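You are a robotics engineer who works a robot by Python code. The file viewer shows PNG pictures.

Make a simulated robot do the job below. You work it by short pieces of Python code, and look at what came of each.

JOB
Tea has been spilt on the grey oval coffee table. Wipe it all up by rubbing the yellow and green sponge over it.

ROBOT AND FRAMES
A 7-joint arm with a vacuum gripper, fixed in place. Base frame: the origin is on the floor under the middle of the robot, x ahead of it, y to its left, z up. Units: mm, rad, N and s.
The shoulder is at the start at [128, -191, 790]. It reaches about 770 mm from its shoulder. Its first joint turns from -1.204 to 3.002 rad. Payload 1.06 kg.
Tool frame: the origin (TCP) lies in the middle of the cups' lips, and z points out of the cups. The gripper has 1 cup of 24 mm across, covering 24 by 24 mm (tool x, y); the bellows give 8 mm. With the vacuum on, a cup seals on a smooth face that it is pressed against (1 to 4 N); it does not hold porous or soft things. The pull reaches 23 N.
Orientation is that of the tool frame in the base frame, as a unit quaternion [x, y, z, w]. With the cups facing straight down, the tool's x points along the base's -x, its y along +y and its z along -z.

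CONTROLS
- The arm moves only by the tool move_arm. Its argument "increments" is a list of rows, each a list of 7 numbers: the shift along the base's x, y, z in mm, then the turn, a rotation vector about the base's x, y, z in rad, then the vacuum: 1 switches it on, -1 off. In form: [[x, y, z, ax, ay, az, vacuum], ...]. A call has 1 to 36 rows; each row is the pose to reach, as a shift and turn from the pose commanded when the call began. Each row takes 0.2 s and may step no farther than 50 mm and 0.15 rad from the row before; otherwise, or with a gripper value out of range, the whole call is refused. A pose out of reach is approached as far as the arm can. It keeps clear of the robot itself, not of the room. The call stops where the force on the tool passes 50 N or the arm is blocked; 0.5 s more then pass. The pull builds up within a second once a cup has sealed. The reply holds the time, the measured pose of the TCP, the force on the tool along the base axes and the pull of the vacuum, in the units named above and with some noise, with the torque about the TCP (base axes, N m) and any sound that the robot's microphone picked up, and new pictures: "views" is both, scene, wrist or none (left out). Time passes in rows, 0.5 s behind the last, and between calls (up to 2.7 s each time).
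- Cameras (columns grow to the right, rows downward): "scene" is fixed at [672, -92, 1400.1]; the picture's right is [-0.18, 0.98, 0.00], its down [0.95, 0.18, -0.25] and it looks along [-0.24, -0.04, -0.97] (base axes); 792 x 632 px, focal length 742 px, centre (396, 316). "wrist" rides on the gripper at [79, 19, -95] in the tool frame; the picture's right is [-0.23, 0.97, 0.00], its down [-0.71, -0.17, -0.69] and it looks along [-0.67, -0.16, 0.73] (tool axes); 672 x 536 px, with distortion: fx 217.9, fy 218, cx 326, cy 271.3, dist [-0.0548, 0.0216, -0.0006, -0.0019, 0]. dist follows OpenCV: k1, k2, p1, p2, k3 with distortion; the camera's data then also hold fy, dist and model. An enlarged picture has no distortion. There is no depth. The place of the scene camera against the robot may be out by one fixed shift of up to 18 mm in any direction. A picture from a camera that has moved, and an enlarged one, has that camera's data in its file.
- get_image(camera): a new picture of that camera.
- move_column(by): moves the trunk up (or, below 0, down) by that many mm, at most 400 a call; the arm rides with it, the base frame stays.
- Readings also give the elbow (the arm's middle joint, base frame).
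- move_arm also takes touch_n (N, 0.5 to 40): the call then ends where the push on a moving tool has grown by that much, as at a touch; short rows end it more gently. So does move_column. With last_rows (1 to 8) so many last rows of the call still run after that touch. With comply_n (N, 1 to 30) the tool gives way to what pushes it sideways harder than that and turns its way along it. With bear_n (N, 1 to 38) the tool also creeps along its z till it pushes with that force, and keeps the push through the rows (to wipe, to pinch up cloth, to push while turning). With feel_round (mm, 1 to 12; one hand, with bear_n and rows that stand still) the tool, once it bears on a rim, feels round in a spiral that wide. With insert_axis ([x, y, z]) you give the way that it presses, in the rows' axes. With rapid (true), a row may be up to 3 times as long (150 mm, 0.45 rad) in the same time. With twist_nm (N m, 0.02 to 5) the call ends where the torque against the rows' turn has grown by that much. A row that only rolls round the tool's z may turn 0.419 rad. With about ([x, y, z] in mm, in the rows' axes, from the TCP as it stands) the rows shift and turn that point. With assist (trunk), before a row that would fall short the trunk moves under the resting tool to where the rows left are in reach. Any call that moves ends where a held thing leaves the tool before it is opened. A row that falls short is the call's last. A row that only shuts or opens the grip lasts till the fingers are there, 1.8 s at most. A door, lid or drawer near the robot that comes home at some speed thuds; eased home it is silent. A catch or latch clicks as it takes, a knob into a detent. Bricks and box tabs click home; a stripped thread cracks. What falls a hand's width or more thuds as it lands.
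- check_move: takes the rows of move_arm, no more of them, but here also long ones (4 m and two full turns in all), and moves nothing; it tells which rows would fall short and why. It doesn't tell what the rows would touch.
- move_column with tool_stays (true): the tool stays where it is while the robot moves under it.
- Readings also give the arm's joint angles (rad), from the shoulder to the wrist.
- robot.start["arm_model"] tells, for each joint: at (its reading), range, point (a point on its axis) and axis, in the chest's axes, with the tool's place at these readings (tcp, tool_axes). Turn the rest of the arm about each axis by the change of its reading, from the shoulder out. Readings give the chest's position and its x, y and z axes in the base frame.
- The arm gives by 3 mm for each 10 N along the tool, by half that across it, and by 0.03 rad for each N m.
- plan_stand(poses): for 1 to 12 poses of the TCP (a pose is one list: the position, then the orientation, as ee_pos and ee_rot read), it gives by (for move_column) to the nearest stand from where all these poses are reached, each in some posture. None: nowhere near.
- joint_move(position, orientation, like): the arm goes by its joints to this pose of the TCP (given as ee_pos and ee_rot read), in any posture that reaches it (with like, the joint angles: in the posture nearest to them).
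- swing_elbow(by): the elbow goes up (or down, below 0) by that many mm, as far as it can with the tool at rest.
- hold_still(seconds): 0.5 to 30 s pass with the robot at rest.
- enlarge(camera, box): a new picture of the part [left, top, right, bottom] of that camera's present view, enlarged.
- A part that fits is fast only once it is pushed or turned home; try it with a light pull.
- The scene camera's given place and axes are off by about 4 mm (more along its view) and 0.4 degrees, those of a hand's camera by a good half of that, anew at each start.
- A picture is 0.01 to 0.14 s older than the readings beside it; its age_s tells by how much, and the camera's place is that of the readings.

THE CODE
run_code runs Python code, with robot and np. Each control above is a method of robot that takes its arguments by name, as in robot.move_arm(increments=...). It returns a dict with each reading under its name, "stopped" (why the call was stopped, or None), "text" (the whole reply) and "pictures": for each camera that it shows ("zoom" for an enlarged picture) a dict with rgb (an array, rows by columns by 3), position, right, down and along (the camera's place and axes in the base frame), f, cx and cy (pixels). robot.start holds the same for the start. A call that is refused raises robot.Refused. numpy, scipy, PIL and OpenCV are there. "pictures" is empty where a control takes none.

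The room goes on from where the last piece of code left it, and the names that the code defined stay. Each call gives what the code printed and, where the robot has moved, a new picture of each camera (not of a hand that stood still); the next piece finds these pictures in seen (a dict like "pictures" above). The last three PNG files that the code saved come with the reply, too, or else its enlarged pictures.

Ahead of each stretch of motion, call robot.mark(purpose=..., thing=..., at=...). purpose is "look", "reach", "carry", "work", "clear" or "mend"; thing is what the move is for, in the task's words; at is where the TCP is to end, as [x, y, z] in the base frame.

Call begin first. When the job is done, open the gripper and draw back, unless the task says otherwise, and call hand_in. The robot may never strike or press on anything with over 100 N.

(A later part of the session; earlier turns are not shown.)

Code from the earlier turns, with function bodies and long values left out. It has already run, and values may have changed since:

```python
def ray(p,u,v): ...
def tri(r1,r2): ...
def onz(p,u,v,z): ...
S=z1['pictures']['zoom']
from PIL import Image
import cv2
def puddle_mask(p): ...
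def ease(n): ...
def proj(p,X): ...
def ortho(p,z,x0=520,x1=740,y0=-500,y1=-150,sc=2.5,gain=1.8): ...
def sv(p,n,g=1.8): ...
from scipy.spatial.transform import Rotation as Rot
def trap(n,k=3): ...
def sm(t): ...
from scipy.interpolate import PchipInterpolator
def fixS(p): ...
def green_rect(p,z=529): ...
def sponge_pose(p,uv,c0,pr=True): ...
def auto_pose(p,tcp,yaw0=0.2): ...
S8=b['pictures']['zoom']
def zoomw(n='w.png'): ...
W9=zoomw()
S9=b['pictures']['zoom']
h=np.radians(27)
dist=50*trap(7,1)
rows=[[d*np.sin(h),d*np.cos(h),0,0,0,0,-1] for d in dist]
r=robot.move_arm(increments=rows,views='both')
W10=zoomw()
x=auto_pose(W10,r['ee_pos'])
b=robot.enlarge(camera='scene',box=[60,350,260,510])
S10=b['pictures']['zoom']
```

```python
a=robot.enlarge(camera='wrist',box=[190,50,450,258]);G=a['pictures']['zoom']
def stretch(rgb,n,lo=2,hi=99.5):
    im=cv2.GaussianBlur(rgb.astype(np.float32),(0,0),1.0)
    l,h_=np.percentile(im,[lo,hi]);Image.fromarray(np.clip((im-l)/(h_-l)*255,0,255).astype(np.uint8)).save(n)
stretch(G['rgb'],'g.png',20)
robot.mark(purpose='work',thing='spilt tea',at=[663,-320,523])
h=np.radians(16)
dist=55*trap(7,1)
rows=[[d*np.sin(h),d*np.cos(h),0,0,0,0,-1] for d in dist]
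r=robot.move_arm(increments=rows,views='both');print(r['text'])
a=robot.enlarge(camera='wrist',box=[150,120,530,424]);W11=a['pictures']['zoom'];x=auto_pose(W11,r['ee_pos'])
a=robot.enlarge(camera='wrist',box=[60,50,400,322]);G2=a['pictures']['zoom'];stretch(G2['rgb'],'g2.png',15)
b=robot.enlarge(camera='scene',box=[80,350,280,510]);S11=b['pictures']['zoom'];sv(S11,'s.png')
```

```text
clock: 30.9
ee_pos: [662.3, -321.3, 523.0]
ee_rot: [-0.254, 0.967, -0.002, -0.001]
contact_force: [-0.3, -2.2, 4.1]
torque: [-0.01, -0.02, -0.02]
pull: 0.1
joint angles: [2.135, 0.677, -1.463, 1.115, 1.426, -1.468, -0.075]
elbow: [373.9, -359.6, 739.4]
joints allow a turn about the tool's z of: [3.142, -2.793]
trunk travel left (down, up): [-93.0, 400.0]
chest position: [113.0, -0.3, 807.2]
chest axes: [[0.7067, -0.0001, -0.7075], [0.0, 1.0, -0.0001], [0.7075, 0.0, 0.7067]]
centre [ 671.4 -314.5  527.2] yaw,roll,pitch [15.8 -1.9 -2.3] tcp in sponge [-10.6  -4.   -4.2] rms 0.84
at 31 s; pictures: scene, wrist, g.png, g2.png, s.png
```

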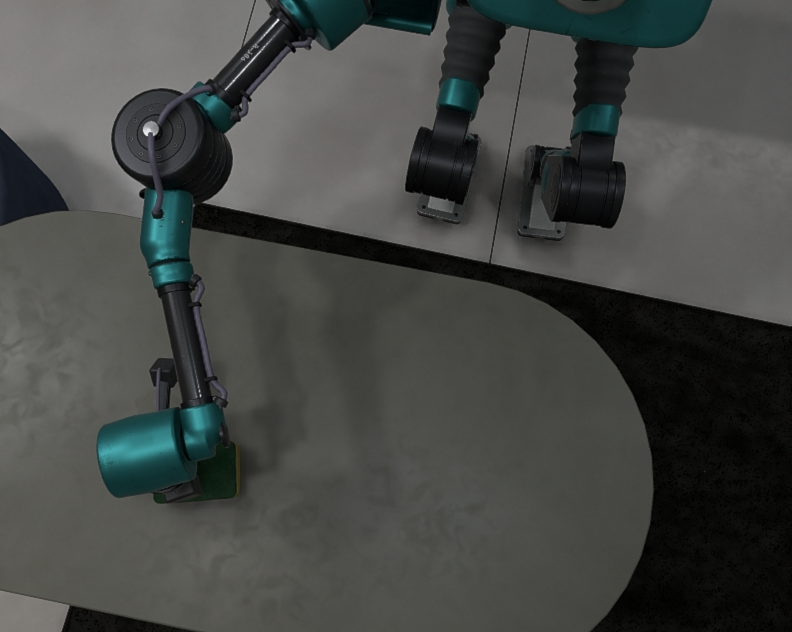

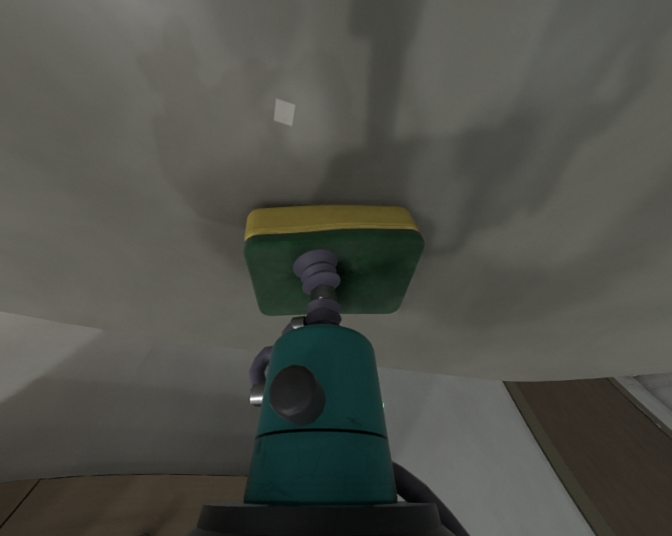

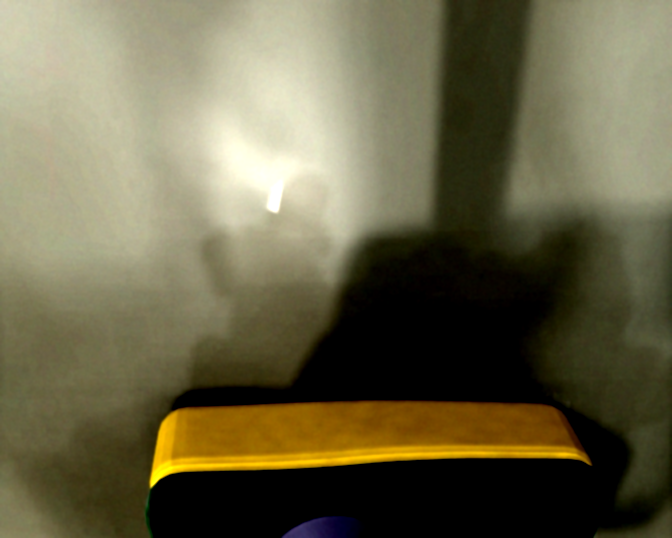

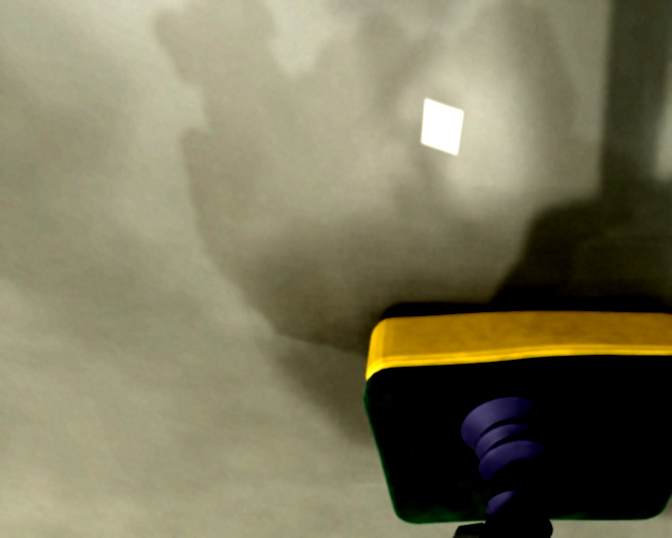

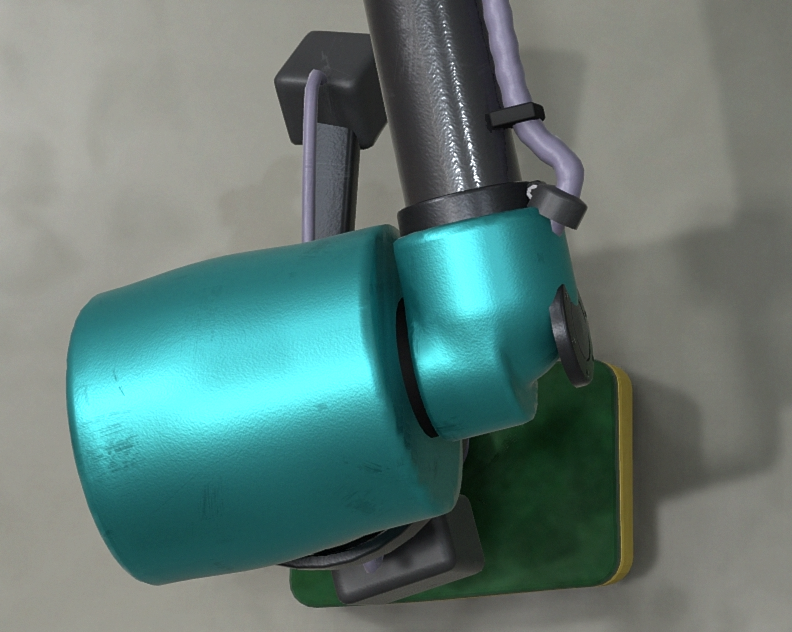

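```python
ims=[]
for i in range(6):
    a=robot.enlarge(camera='wrist',box=[90,0,450,288]);G3=a['pictures']['zoom'];ims.append(G3['rgb'].astype(np.float32))
G3=dict(G3);G3['rgb']=np.mean(ims,0)
def orthof(p,z=497,x0=560,x1=710,y0=-460,y1=-270,sc=4):
    xs=np.arange(x0,x1,1/sc);ys=np.arange(y0,y1,1/sc)
    X,Y=np.meshgrid(xs,ys,indexing='ij')
    uv=proj(p,np.stack([X,Y,np.full_like(X,z)],-1)).astype(np.float32)
    return cv2.remap(p['rgb'].astype(np.float32),uv[...,0],uv[...,1],cv2.INTER_LINEAR)
O=orthof(G3)
Image.fromarray(np.clip((O-55)/(115-55)*255,0,255).astype(np.uint8)).save('o.png')
Ob=cv2.GaussianBlur(O,(0,0),3)
ch=(Ob[...,0]-Ob[...,2])/(Ob[...,1]+1)
Image.fromarray(np.clip((ch-0.02)/0.12*255,0,255).astype(np.uint8)).save('ch.png')
for xq in (600,610,635,645,655,662):
    i=int((xq-560)*4)
    print(xq,O[i-4:i+4,120:260:8,1].mean(0).round(1))
```

```text
600 [ 99.8 100.  100.1 100.5 100.6 100.1  97.8  94.1  94.3  94.4  94.   94.
  93.8  93.8  93.6  93.8  93.9  94.4]
610 [93.6 94.2 95.  95.6 96.  96.  96.3 95.1 93.7 93.9 91.7 91.5 92.  91.7
 91.7 91.8 91.9 90.7]
635 [90.8 90.9 90.9 90.4 90.  89.3 85.3 84.9 85.8 85.7 85.7 85.6 86.  86.9
 87.4 87.7 86.7 86. ]
645 [90.9 91.1 90.1 89.9 89.9 88.9 85.4 84.6 84.7 85.  84.  84.  83.6 82.1
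 80.6 79.9 78.8 77.7]
655 [87.9 88.8 88.6 88.6 88.7 88.2 88.  87.  84.2 82.6 80.4 79.6 77.9 76.3
 75.6 73.9 73.3 72.7]
662 [87.3 86.4 87.3 87.8 87.8 88.  88.7 88.7 87.6 86.4 82.9 80.4 77.7 75.8
 75.6 73.6 72.4 72.3]
at 31 s; pictures: o.png, ch.png
```

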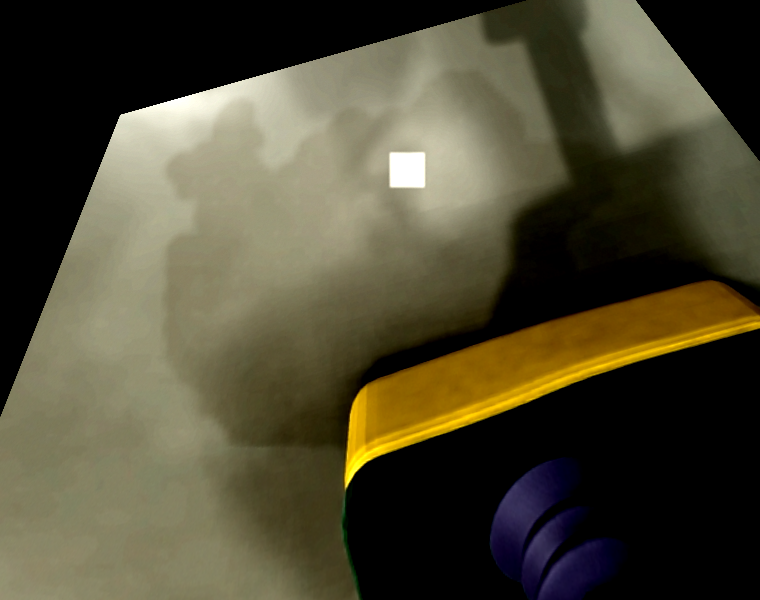

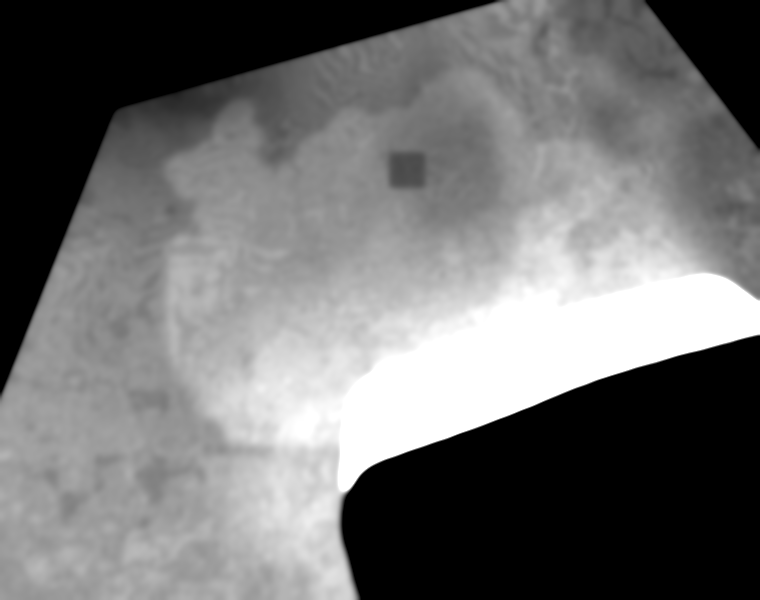

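```python
robot.mark(purpose='work',thing='spilt tea',at=[660,-335,523])
dx,dy=20.5,24.0
rows=[[-0.7,-2,5],[0,0,12],[9,11,15],[18,21.5,14],[dx,dy,11],[dx,dy,5],[dx,dy,0.5]]
h=np.radians(31)
for d in (1.5,6,14,24,35,46):
    rows.append([dx-d*np.sin(h),dy-d*np.cos(h),0])
rows=[q+[0,0,0,-1] for q in rows]
ck=robot.check_move(increments=rows)['text'];print(ck)
if 'every row' in ck:
    r=robot.move_arm(increments=rows,views='both');print(r['text'])
    W12=zoomw();x=auto_pose(W12,r['ee_pos'])
```

```text
every row is in reach
clock: 33.8
ee_pos: [660.7, -333.4, 524.0]
ee_rot: [-0.254, 0.967, -0.001, 0.001]
contact_force: [1.0, 3.0, 4.1]
torque: [0.01, -0.01, 0.02]
pull: 0.1
joint angles: [2.14, 0.693, -1.471, 1.103, 1.436, -1.459, -0.106]
elbow: [371.8, -361.2, 742.0]
joints allow a turn about the tool's z of: [3.142, -2.793]
trunk travel left (down, up): [-93.0, 400.0]
chest position: [112.9, -0.2, 807.5]
chest axes: [[0.7069, 0.0, -0.7073], [-0.0001, 1.0, -0.0001], [0.7073, 0.0001, 0.7069]]
centre [ 655.8 -341.3  529.4] yaw,roll,pitch [13.8 -3.4  2.8] tcp in sponge [ 6.6  6.5 -5.4] rms 0.61
at 34 s; pictures: scene, wrist, w.png
```

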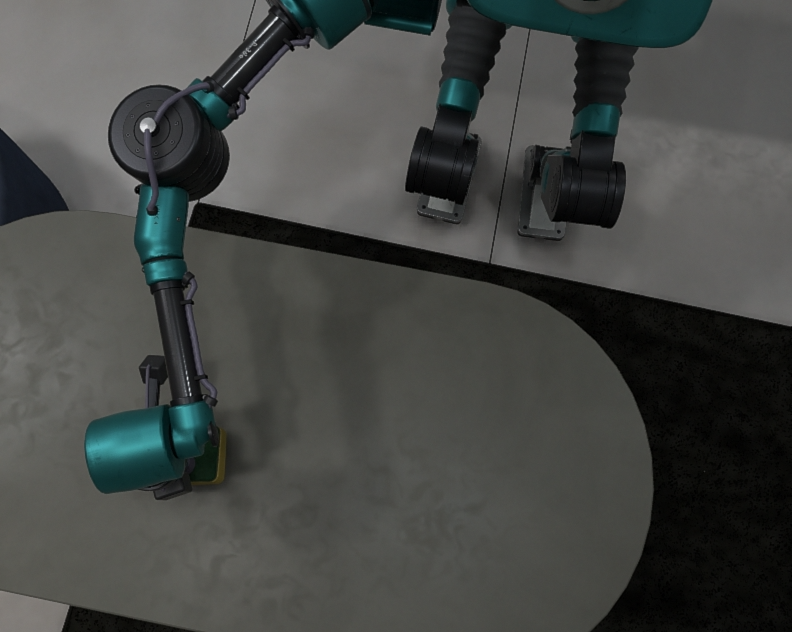

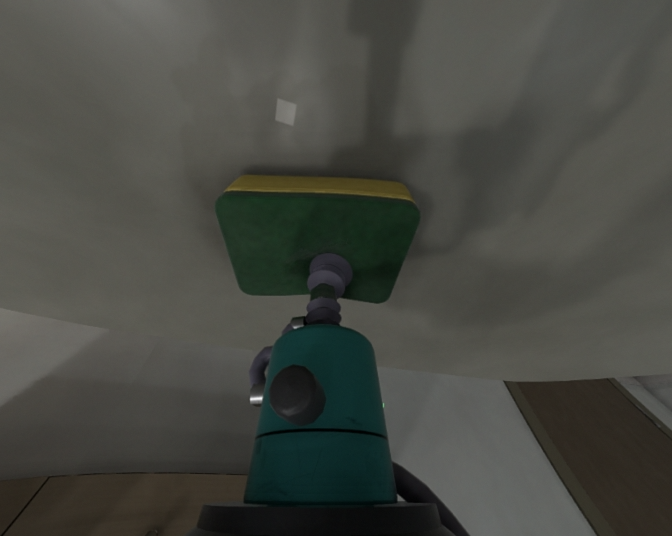

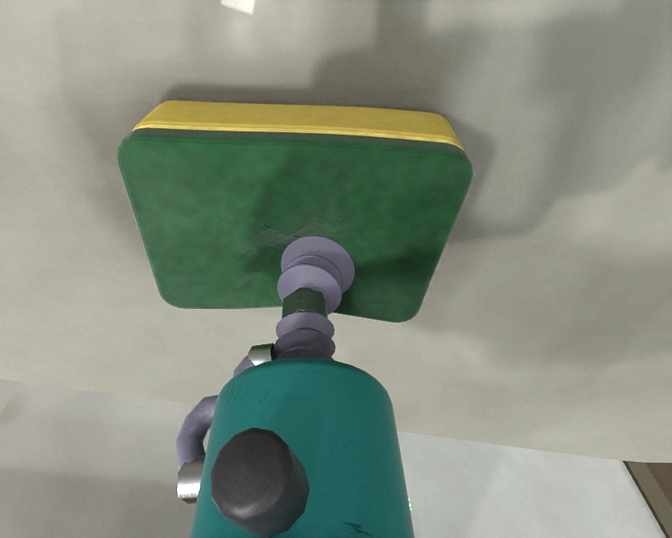

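```python
def avgzoom(cam,box,n=5):
    ims=[]
    for i in range(n):
        p=robot.enlarge(camera=cam,box=box)['pictures']['zoom'];ims.append(p['rgb'].astype(np.float32))
    p=dict(p);p['rgb']=np.mean(ims,0);return p
G4=avgzoom('wrist',[90,0,450,288]);O2=orthof(G4)
Image.fromarray(np.clip((np.hstack([O,O2])-55)/(115-55)*255,0,255).astype(np.uint8)).save('o.png')
for xq in (600,635,645):
    i=int((xq-560)*4)
    print(xq,O2[i-4:i+4,120:260:8,1].mean(0).round(1))
```

```text
600 [103.6 103.5 103.6 104.3 103.9 103.3 100.4  98.7  98.6  98.5  98.   97.6
  97.6  97.7  97.3  97.3  97.5  99.8]
635 [94.2 93.1 93.1 93.3 92.4 90.  87.9 88.  88.2 88.1 87.1 85.5 84.6 83.8
 82.1 81.4 78.9 77.3]
645 [94.1 92.9 90.8 88.6 87.3 83.4 80.9 79.4 78.7 77.6 76.  76.3 75.5 74.7
 72.4 69.9 67.8 77.4]
at 34 s; pictures: o.png
```

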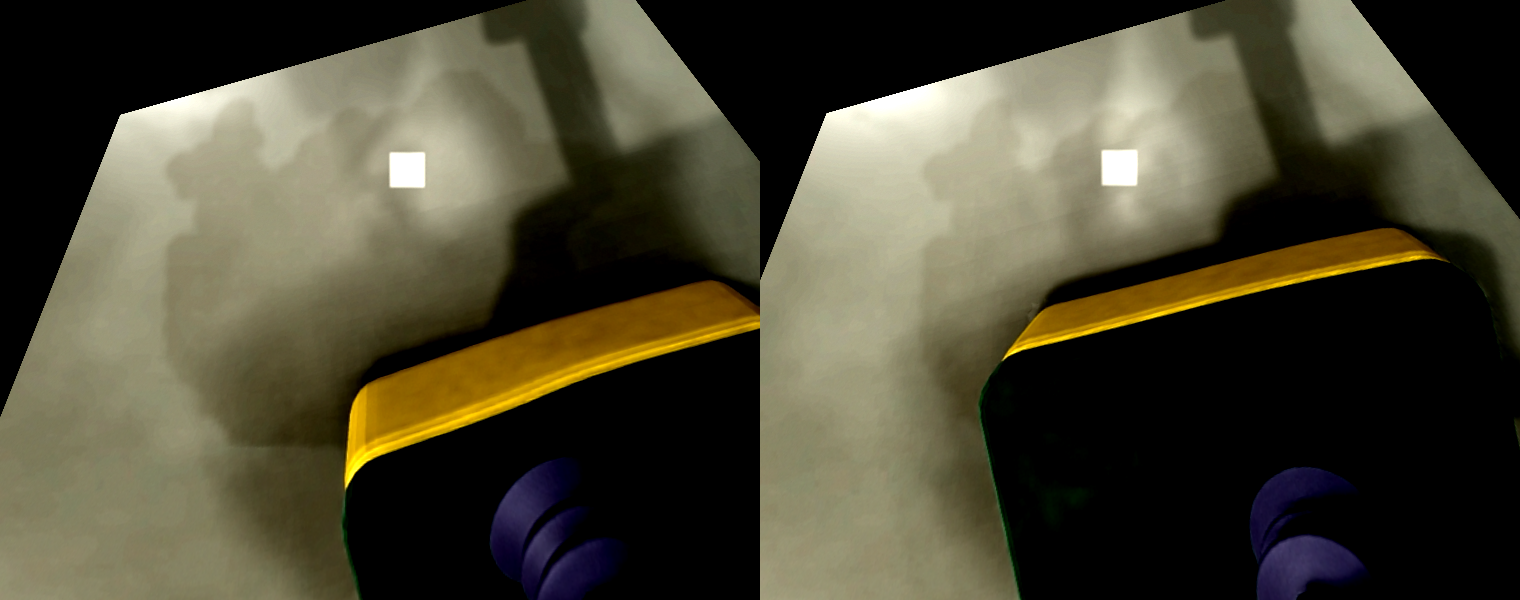

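```python
robot.mark(purpose='work',thing='spilt tea',at=[622,-403,523])
h=np.radians(29)
dist=78*trap(9,1)
rows=[[-d*np.sin(h),-d*np.cos(h),0,0,0,0,-1] for d in dist]
r=robot.move_arm(increments=rows,views='both');print(r['text'])
W13=zoomw();x=auto_pose(W13,r['ee_pos'])
S13=avgzoom('scene',[60,340,280,516]);G5=avgzoom('wrist',[200,120,520,376])
sv(S13,'s.png')
Image.fromarray(np.clip((np.hstack([orthof(fixS(S13)),orthof(G5)])-50)/(110-50)*255,0,255).astype(np.uint8)).save('o.png')
```

```text
clock: 36.1
ee_pos: [623.6, -400.5, 522.7]
ee_rot: [-0.254, 0.967, -0.001, 0.0]
contact_force: [0.6, 1.9, 3.6]
torque: [0.04, 0.01, 0.0]
pull: 0.0
joint angles: [2.101, 0.887, -1.435, 1.218, 1.438, -1.456, -0.185]
elbow: [335.5, -404.3, 741.4]
joints allow a turn about the tool's z of: [3.142, -2.793]
trunk travel left (down, up): [-93.0, 400.0]
chest position: [113.0, -0.1, 807.5]
chest axes: [[0.7068, -0.0002, -0.7074], [0.0, 1.0, -0.0003], [0.7074, 0.0002, 0.7068]]
centre [ 618.2 -407.7  528.8] yaw,roll,pitch [13.8 -3.6  2.6] tcp in sponge [ 7.   5.7 -6.1] rms 0.64
at 36 s; pictures: scene, wrist, w.png, s.png, o.png
```

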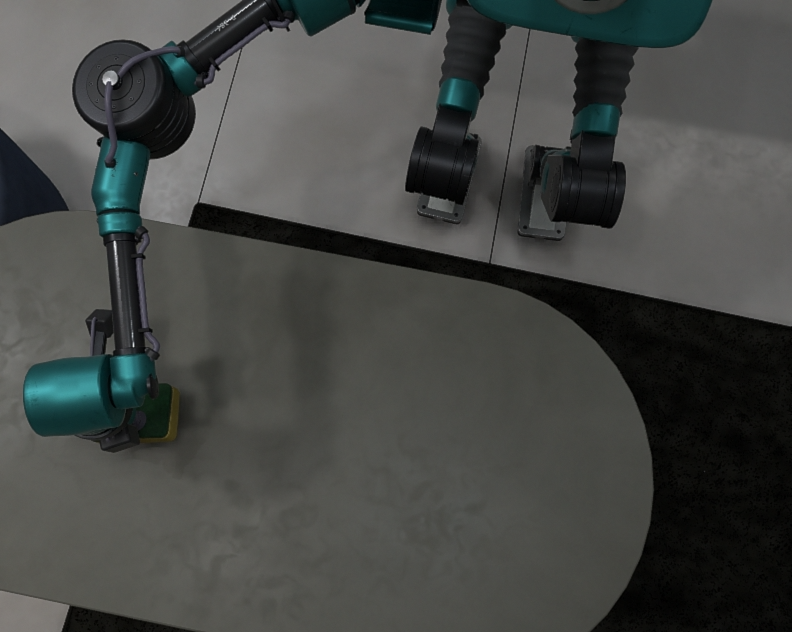

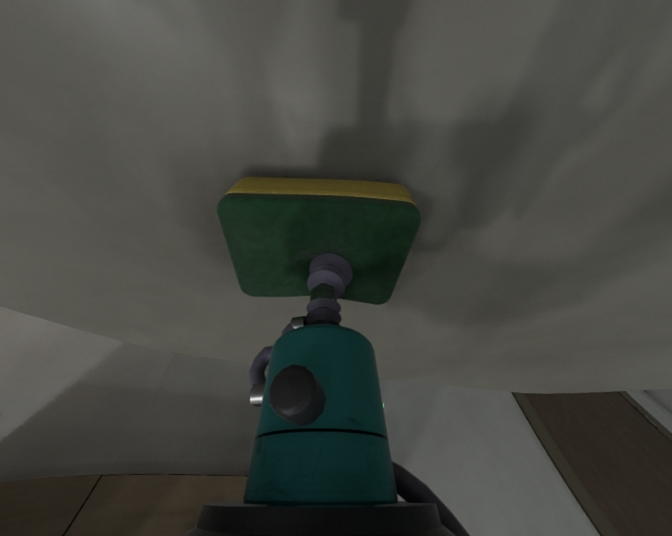

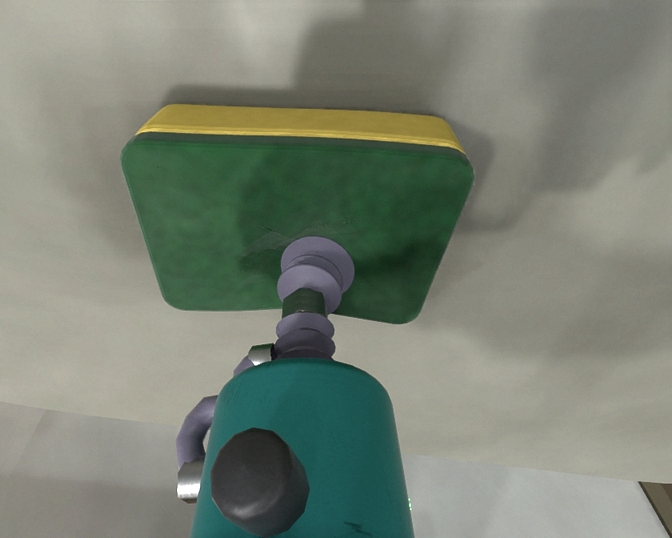

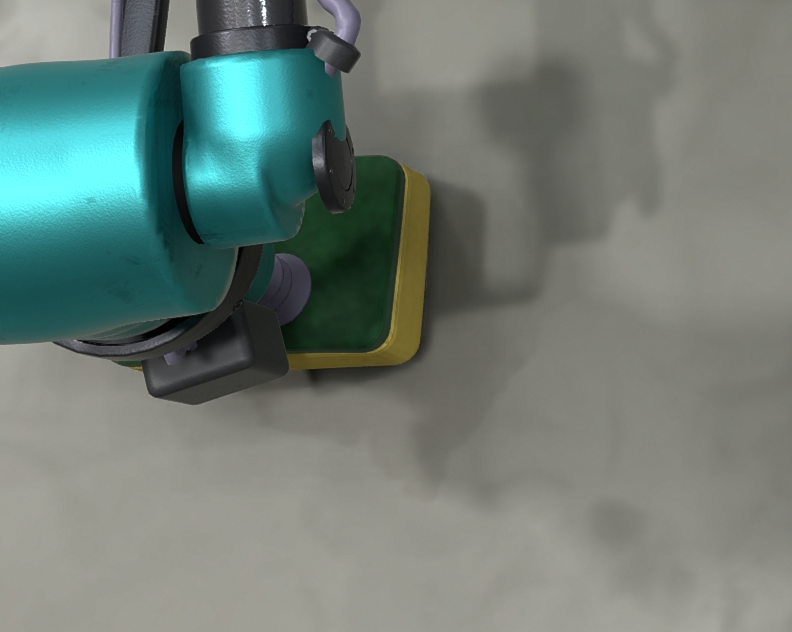

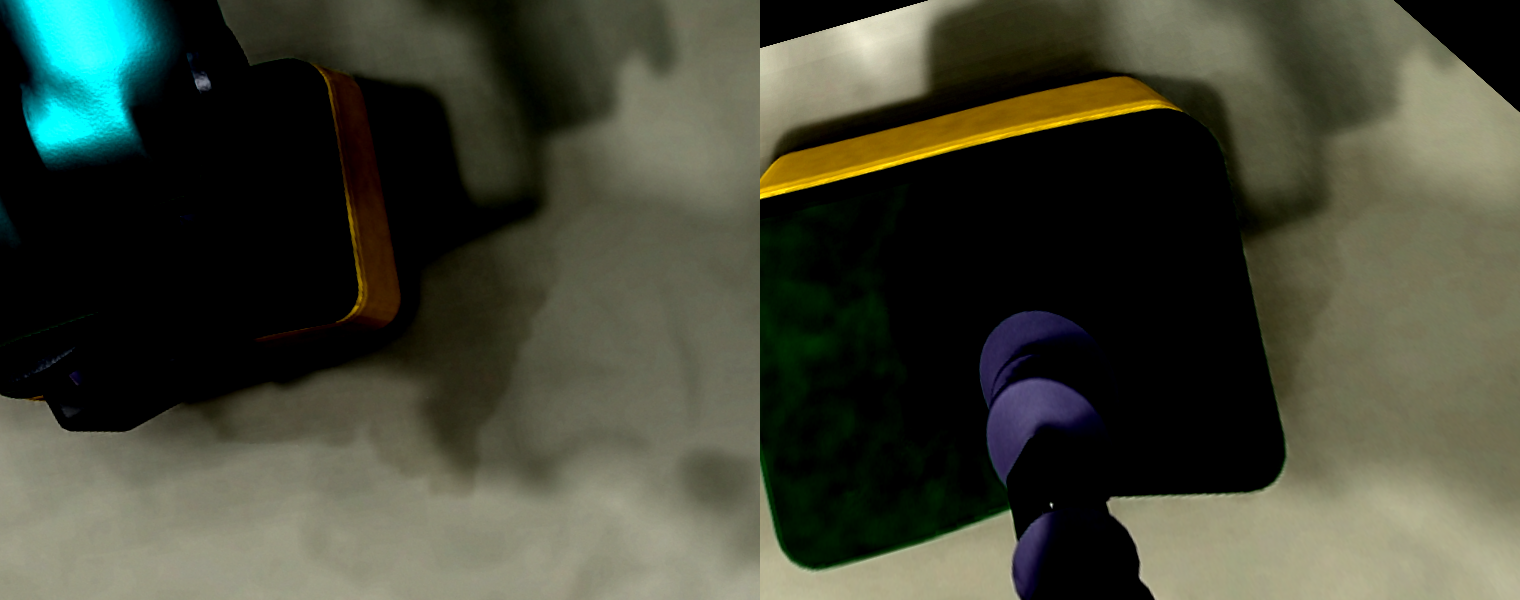

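```python
dx,dy=9.7,-26.0
rows=[[1,2,5],[1,0,12],[5,-12,15],[9,-23,14],[dx,dy,11],[dx,dy,5],[dx,dy,0.5]]
rows=[q+[0,0,0,-1] for q in rows]
Ltot=203
ss=np.linspace(0,1,401);hh=np.radians(-26+30*ss)
X=np.concatenate([[0],np.cumsum(np.sin(hh[1:]))])*Ltot/400;Y=np.concatenate([[0],np.cumsum(np.cos(hh[1:]))])*Ltot/400
for s_ in trap(21,3):
    rows.append([dx+np.interp(s_,ss,X),dy+np.interp(s_,ss,Y),0,0,0,-0.57*s_,-1])
print(np.array([622.8,-402.3])+rows[-1][:2])
ck=robot.check_move(increments=rows)['text'];print(ck)
if 'every row' in ck:
    robot.mark(purpose='work',thing='spilt tea',at=[594,-231,523])
    r=robot.move_arm(increments=rows,views='both');print(r['text'])
    W14=zoomw();x=auto_pose(W14,r['ee_pos'],-0.3)
    S14=avgzoom('scene',[60,330,340,554]);G6=avgzoom('wrist',[40,170,320,394])
    sv(S14,'s.png')
    Image.fromarray(np.clip((np.hstack([orthof(fixS(S14)),orthof(G6)])-50)/(110-50)*255,0,255).astype(np.uint8)).save('o.png')
```

```text
[ 594.33566995 -231.27315436]
every row is in reach
clock: 42.0
ee_pos: [593.6, -232.4, 522.9]
ee_rot: [0.029, 1.0, -0.001, 0.002]
contact_force: [-0.3, -2.5, 4.0]
torque: [-0.03, -0.03, 0.01]
pull: 0.2
joint angles: [2.086, 0.808, -1.471, 1.691, 1.368, -1.496, 0.939]
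elbow: [347.6, -390.8, 732.1]
joints allow a turn about the tool's z of: [2.094, -3.84]
trunk travel left (down, up): [-93.0, 400.0]
chest position: [113.3, -0.3, 806.6]
chest axes: [[0.7063, 0.0, -0.7079], [0.0, 1.0, 0.0], [0.7079, 0.0, 0.7063]]
centre [ 588.4 -217.5  527.3] yaw,roll,pitch [-20.5  -2.6  -1.7] tcp in sponge [ 10.1 -12.1  -4.4] rms 0.76
at 42 s; pictures: scene, wrist, w.png, s.png, o.png
```

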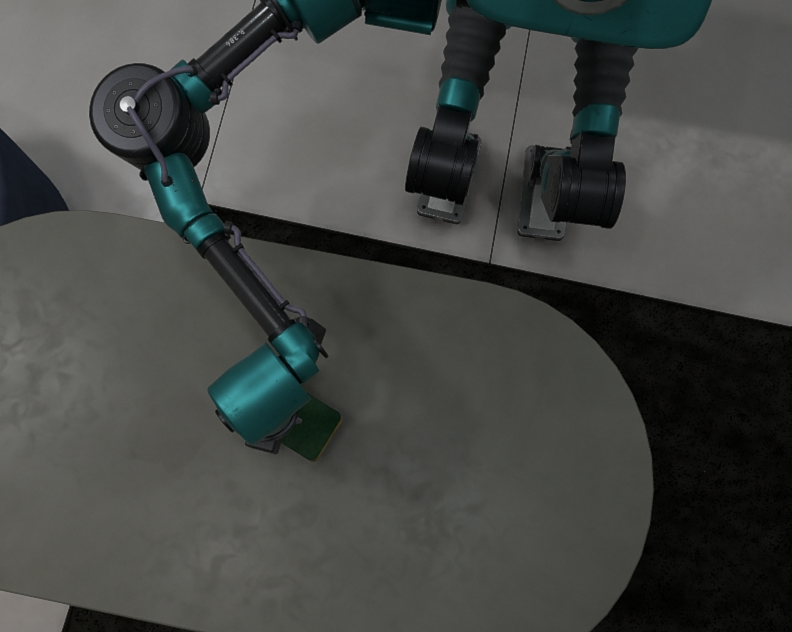

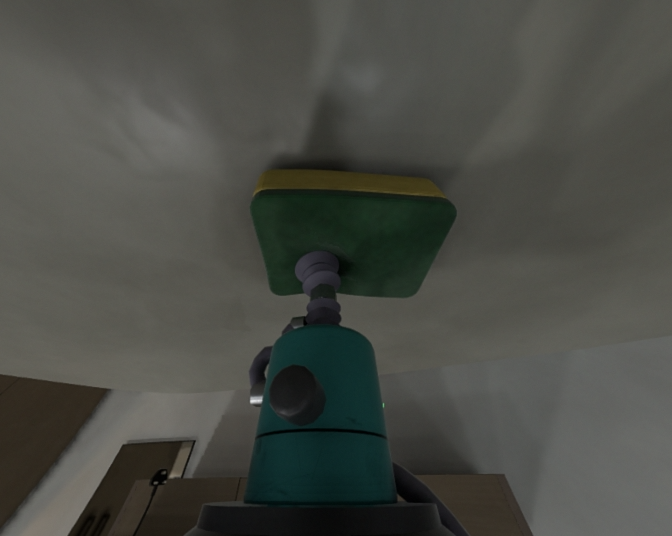

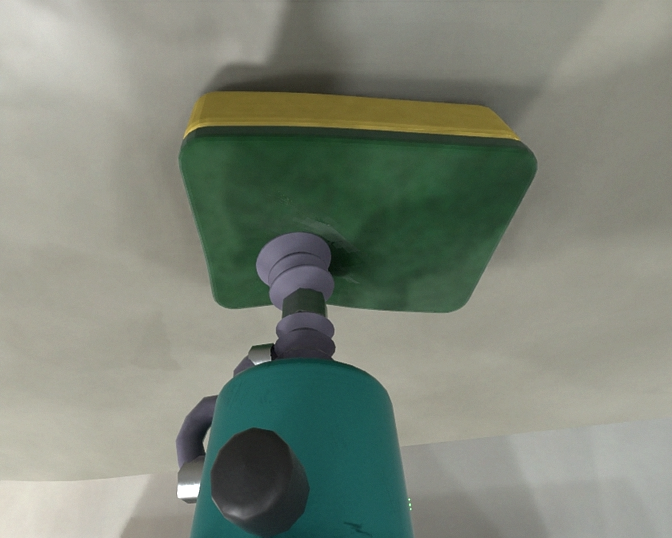

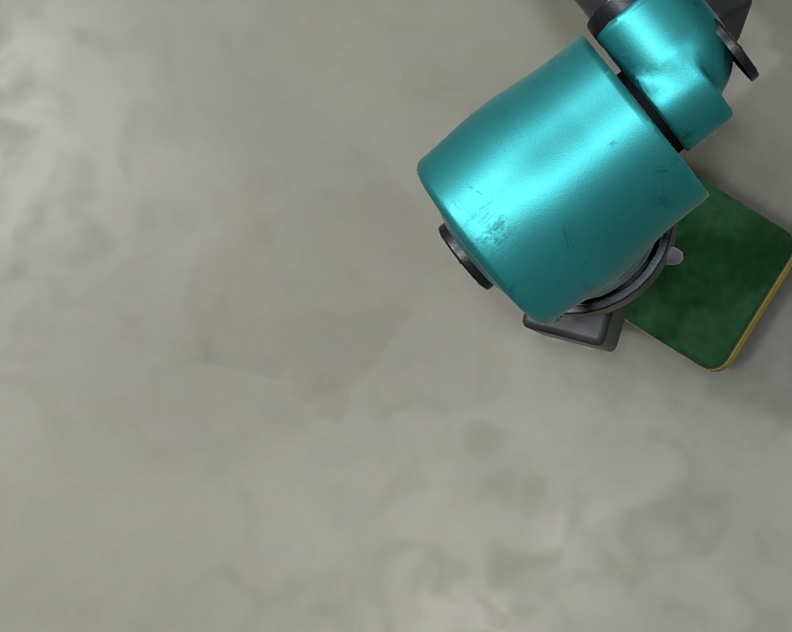

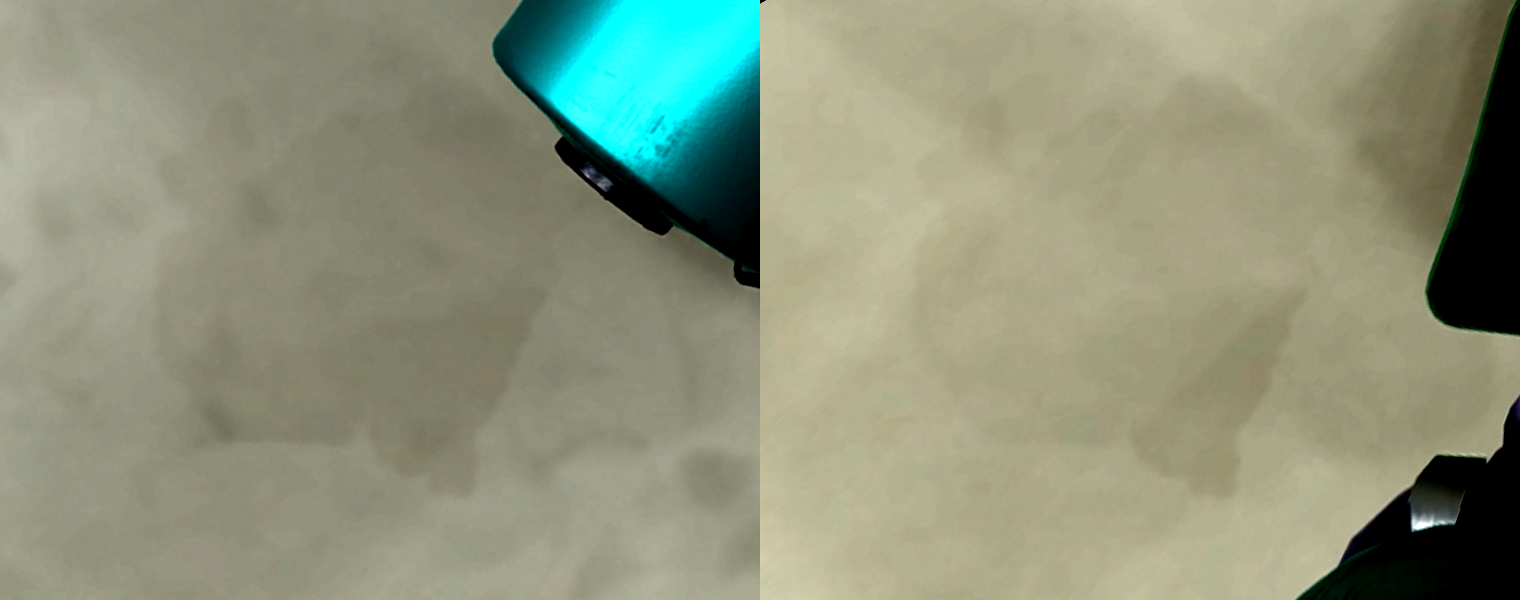

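```python
wp=np.array([[0,0,0],[0,-2,5],[0,-2,18],[-8,4,55],[-45,35,135],[-75,62,178]])
P=PchipInterpolator([0,1,2,3.5,6.5,10],wp)(np.arange(1,11))
rows=[[*q,0,0,0,-1] for q in P]
print(robot.check_move(increments=rows)['text'])
robot.mark(purpose='clear',thing='yellow and green sponge',at=[519,-170,701])
r=robot.move_arm(increments=rows,views='both');print(r['text'])
S15=avgzoom('scene',[60,320,380,576],3);sv(S15,'s.png')
G7=avgzoom('wrist',[0,60,480,444],2);sv(G7,'w.png')
print(green_rect(fixS(S),529))
Image.fromarray(np.clip((orthof(fixS(S15),x0=520,x1=730,y0=-500,y1=-150,sc=3)-50)/(110-50)*255,0,255).astype(np.uint8)).save('o.png')
```

```text
every row is in reach
clock: 44.4
ee_pos: [515.5, -169.1, 701.1]
ee_rot: [0.028, 1.0, -0.001, 0.002]
contact_force: [1.1, 0.3, -0.2]
torque: [-0.02, -0.02, 0.02]
pull: 0.0
joint angles: [2.423, 0.838, -1.328, 2.066, 1.747, -1.806, 1.309]
elbow: [346.6, -395.1, 811.0]
joints allow a turn about the tool's z of: [1.745, -4.189]
trunk travel left (down, up): [-93.0, 400.0]
chest position: [113.5, -0.3, 806.7]
chest axes: [[0.7061, 0.0, -0.7081], [0.0, 1.0, 0.0], [0.7081, 0.0, 0.7061]]
((597.4077758789062, -220.24114990234375), (95.02449035644531, 64.92876434326172), 68.2379379272461)
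at 44 s; pictures: scene, wrist, s.png, w.png, o.png
```

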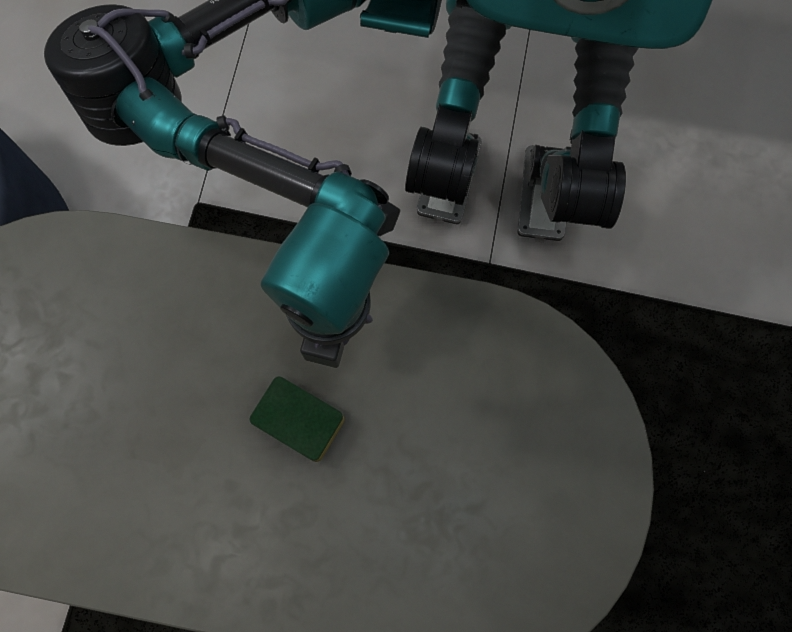

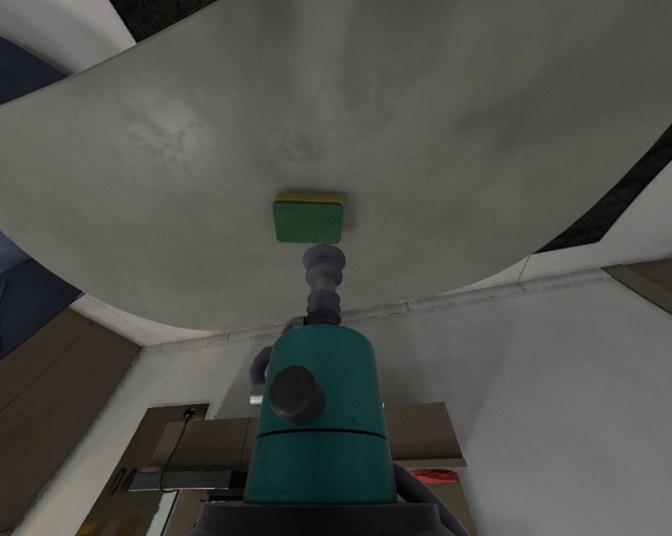

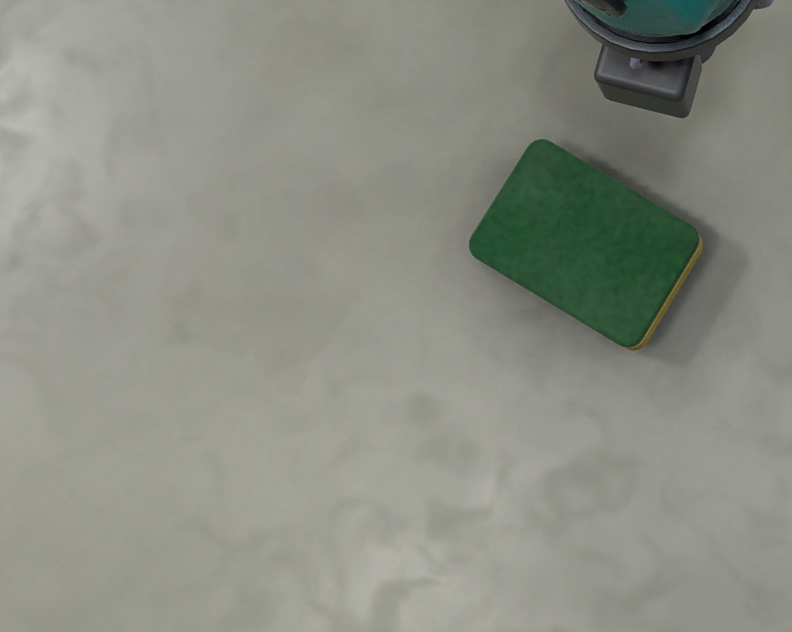

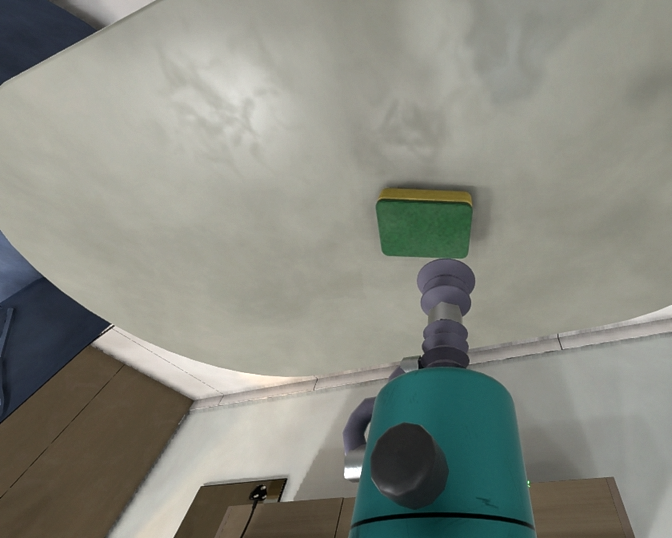

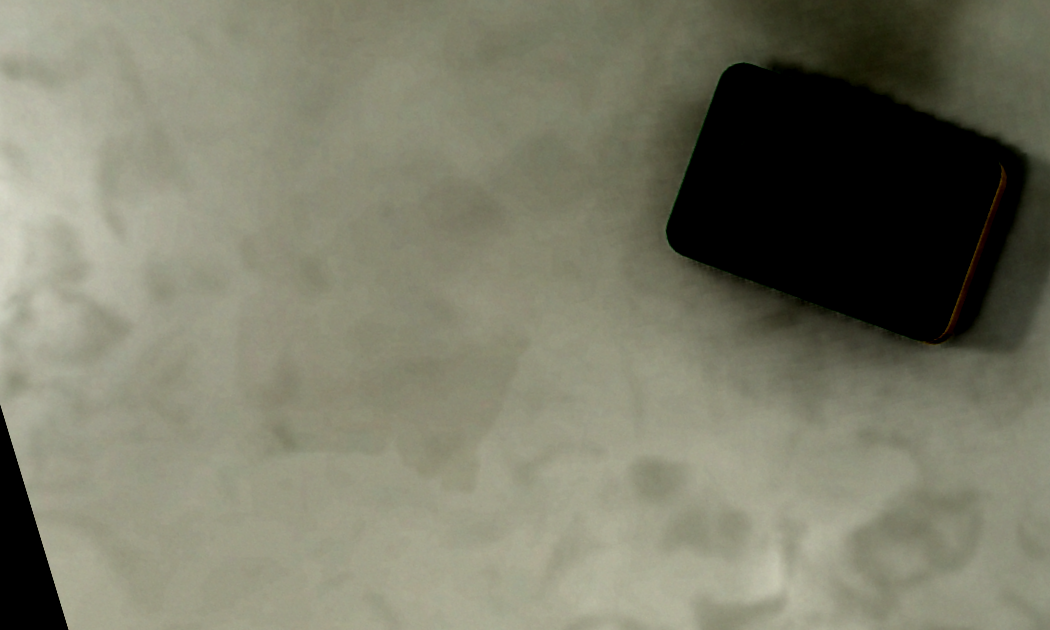

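Request:
hand_in()

```text
Handed in.
```

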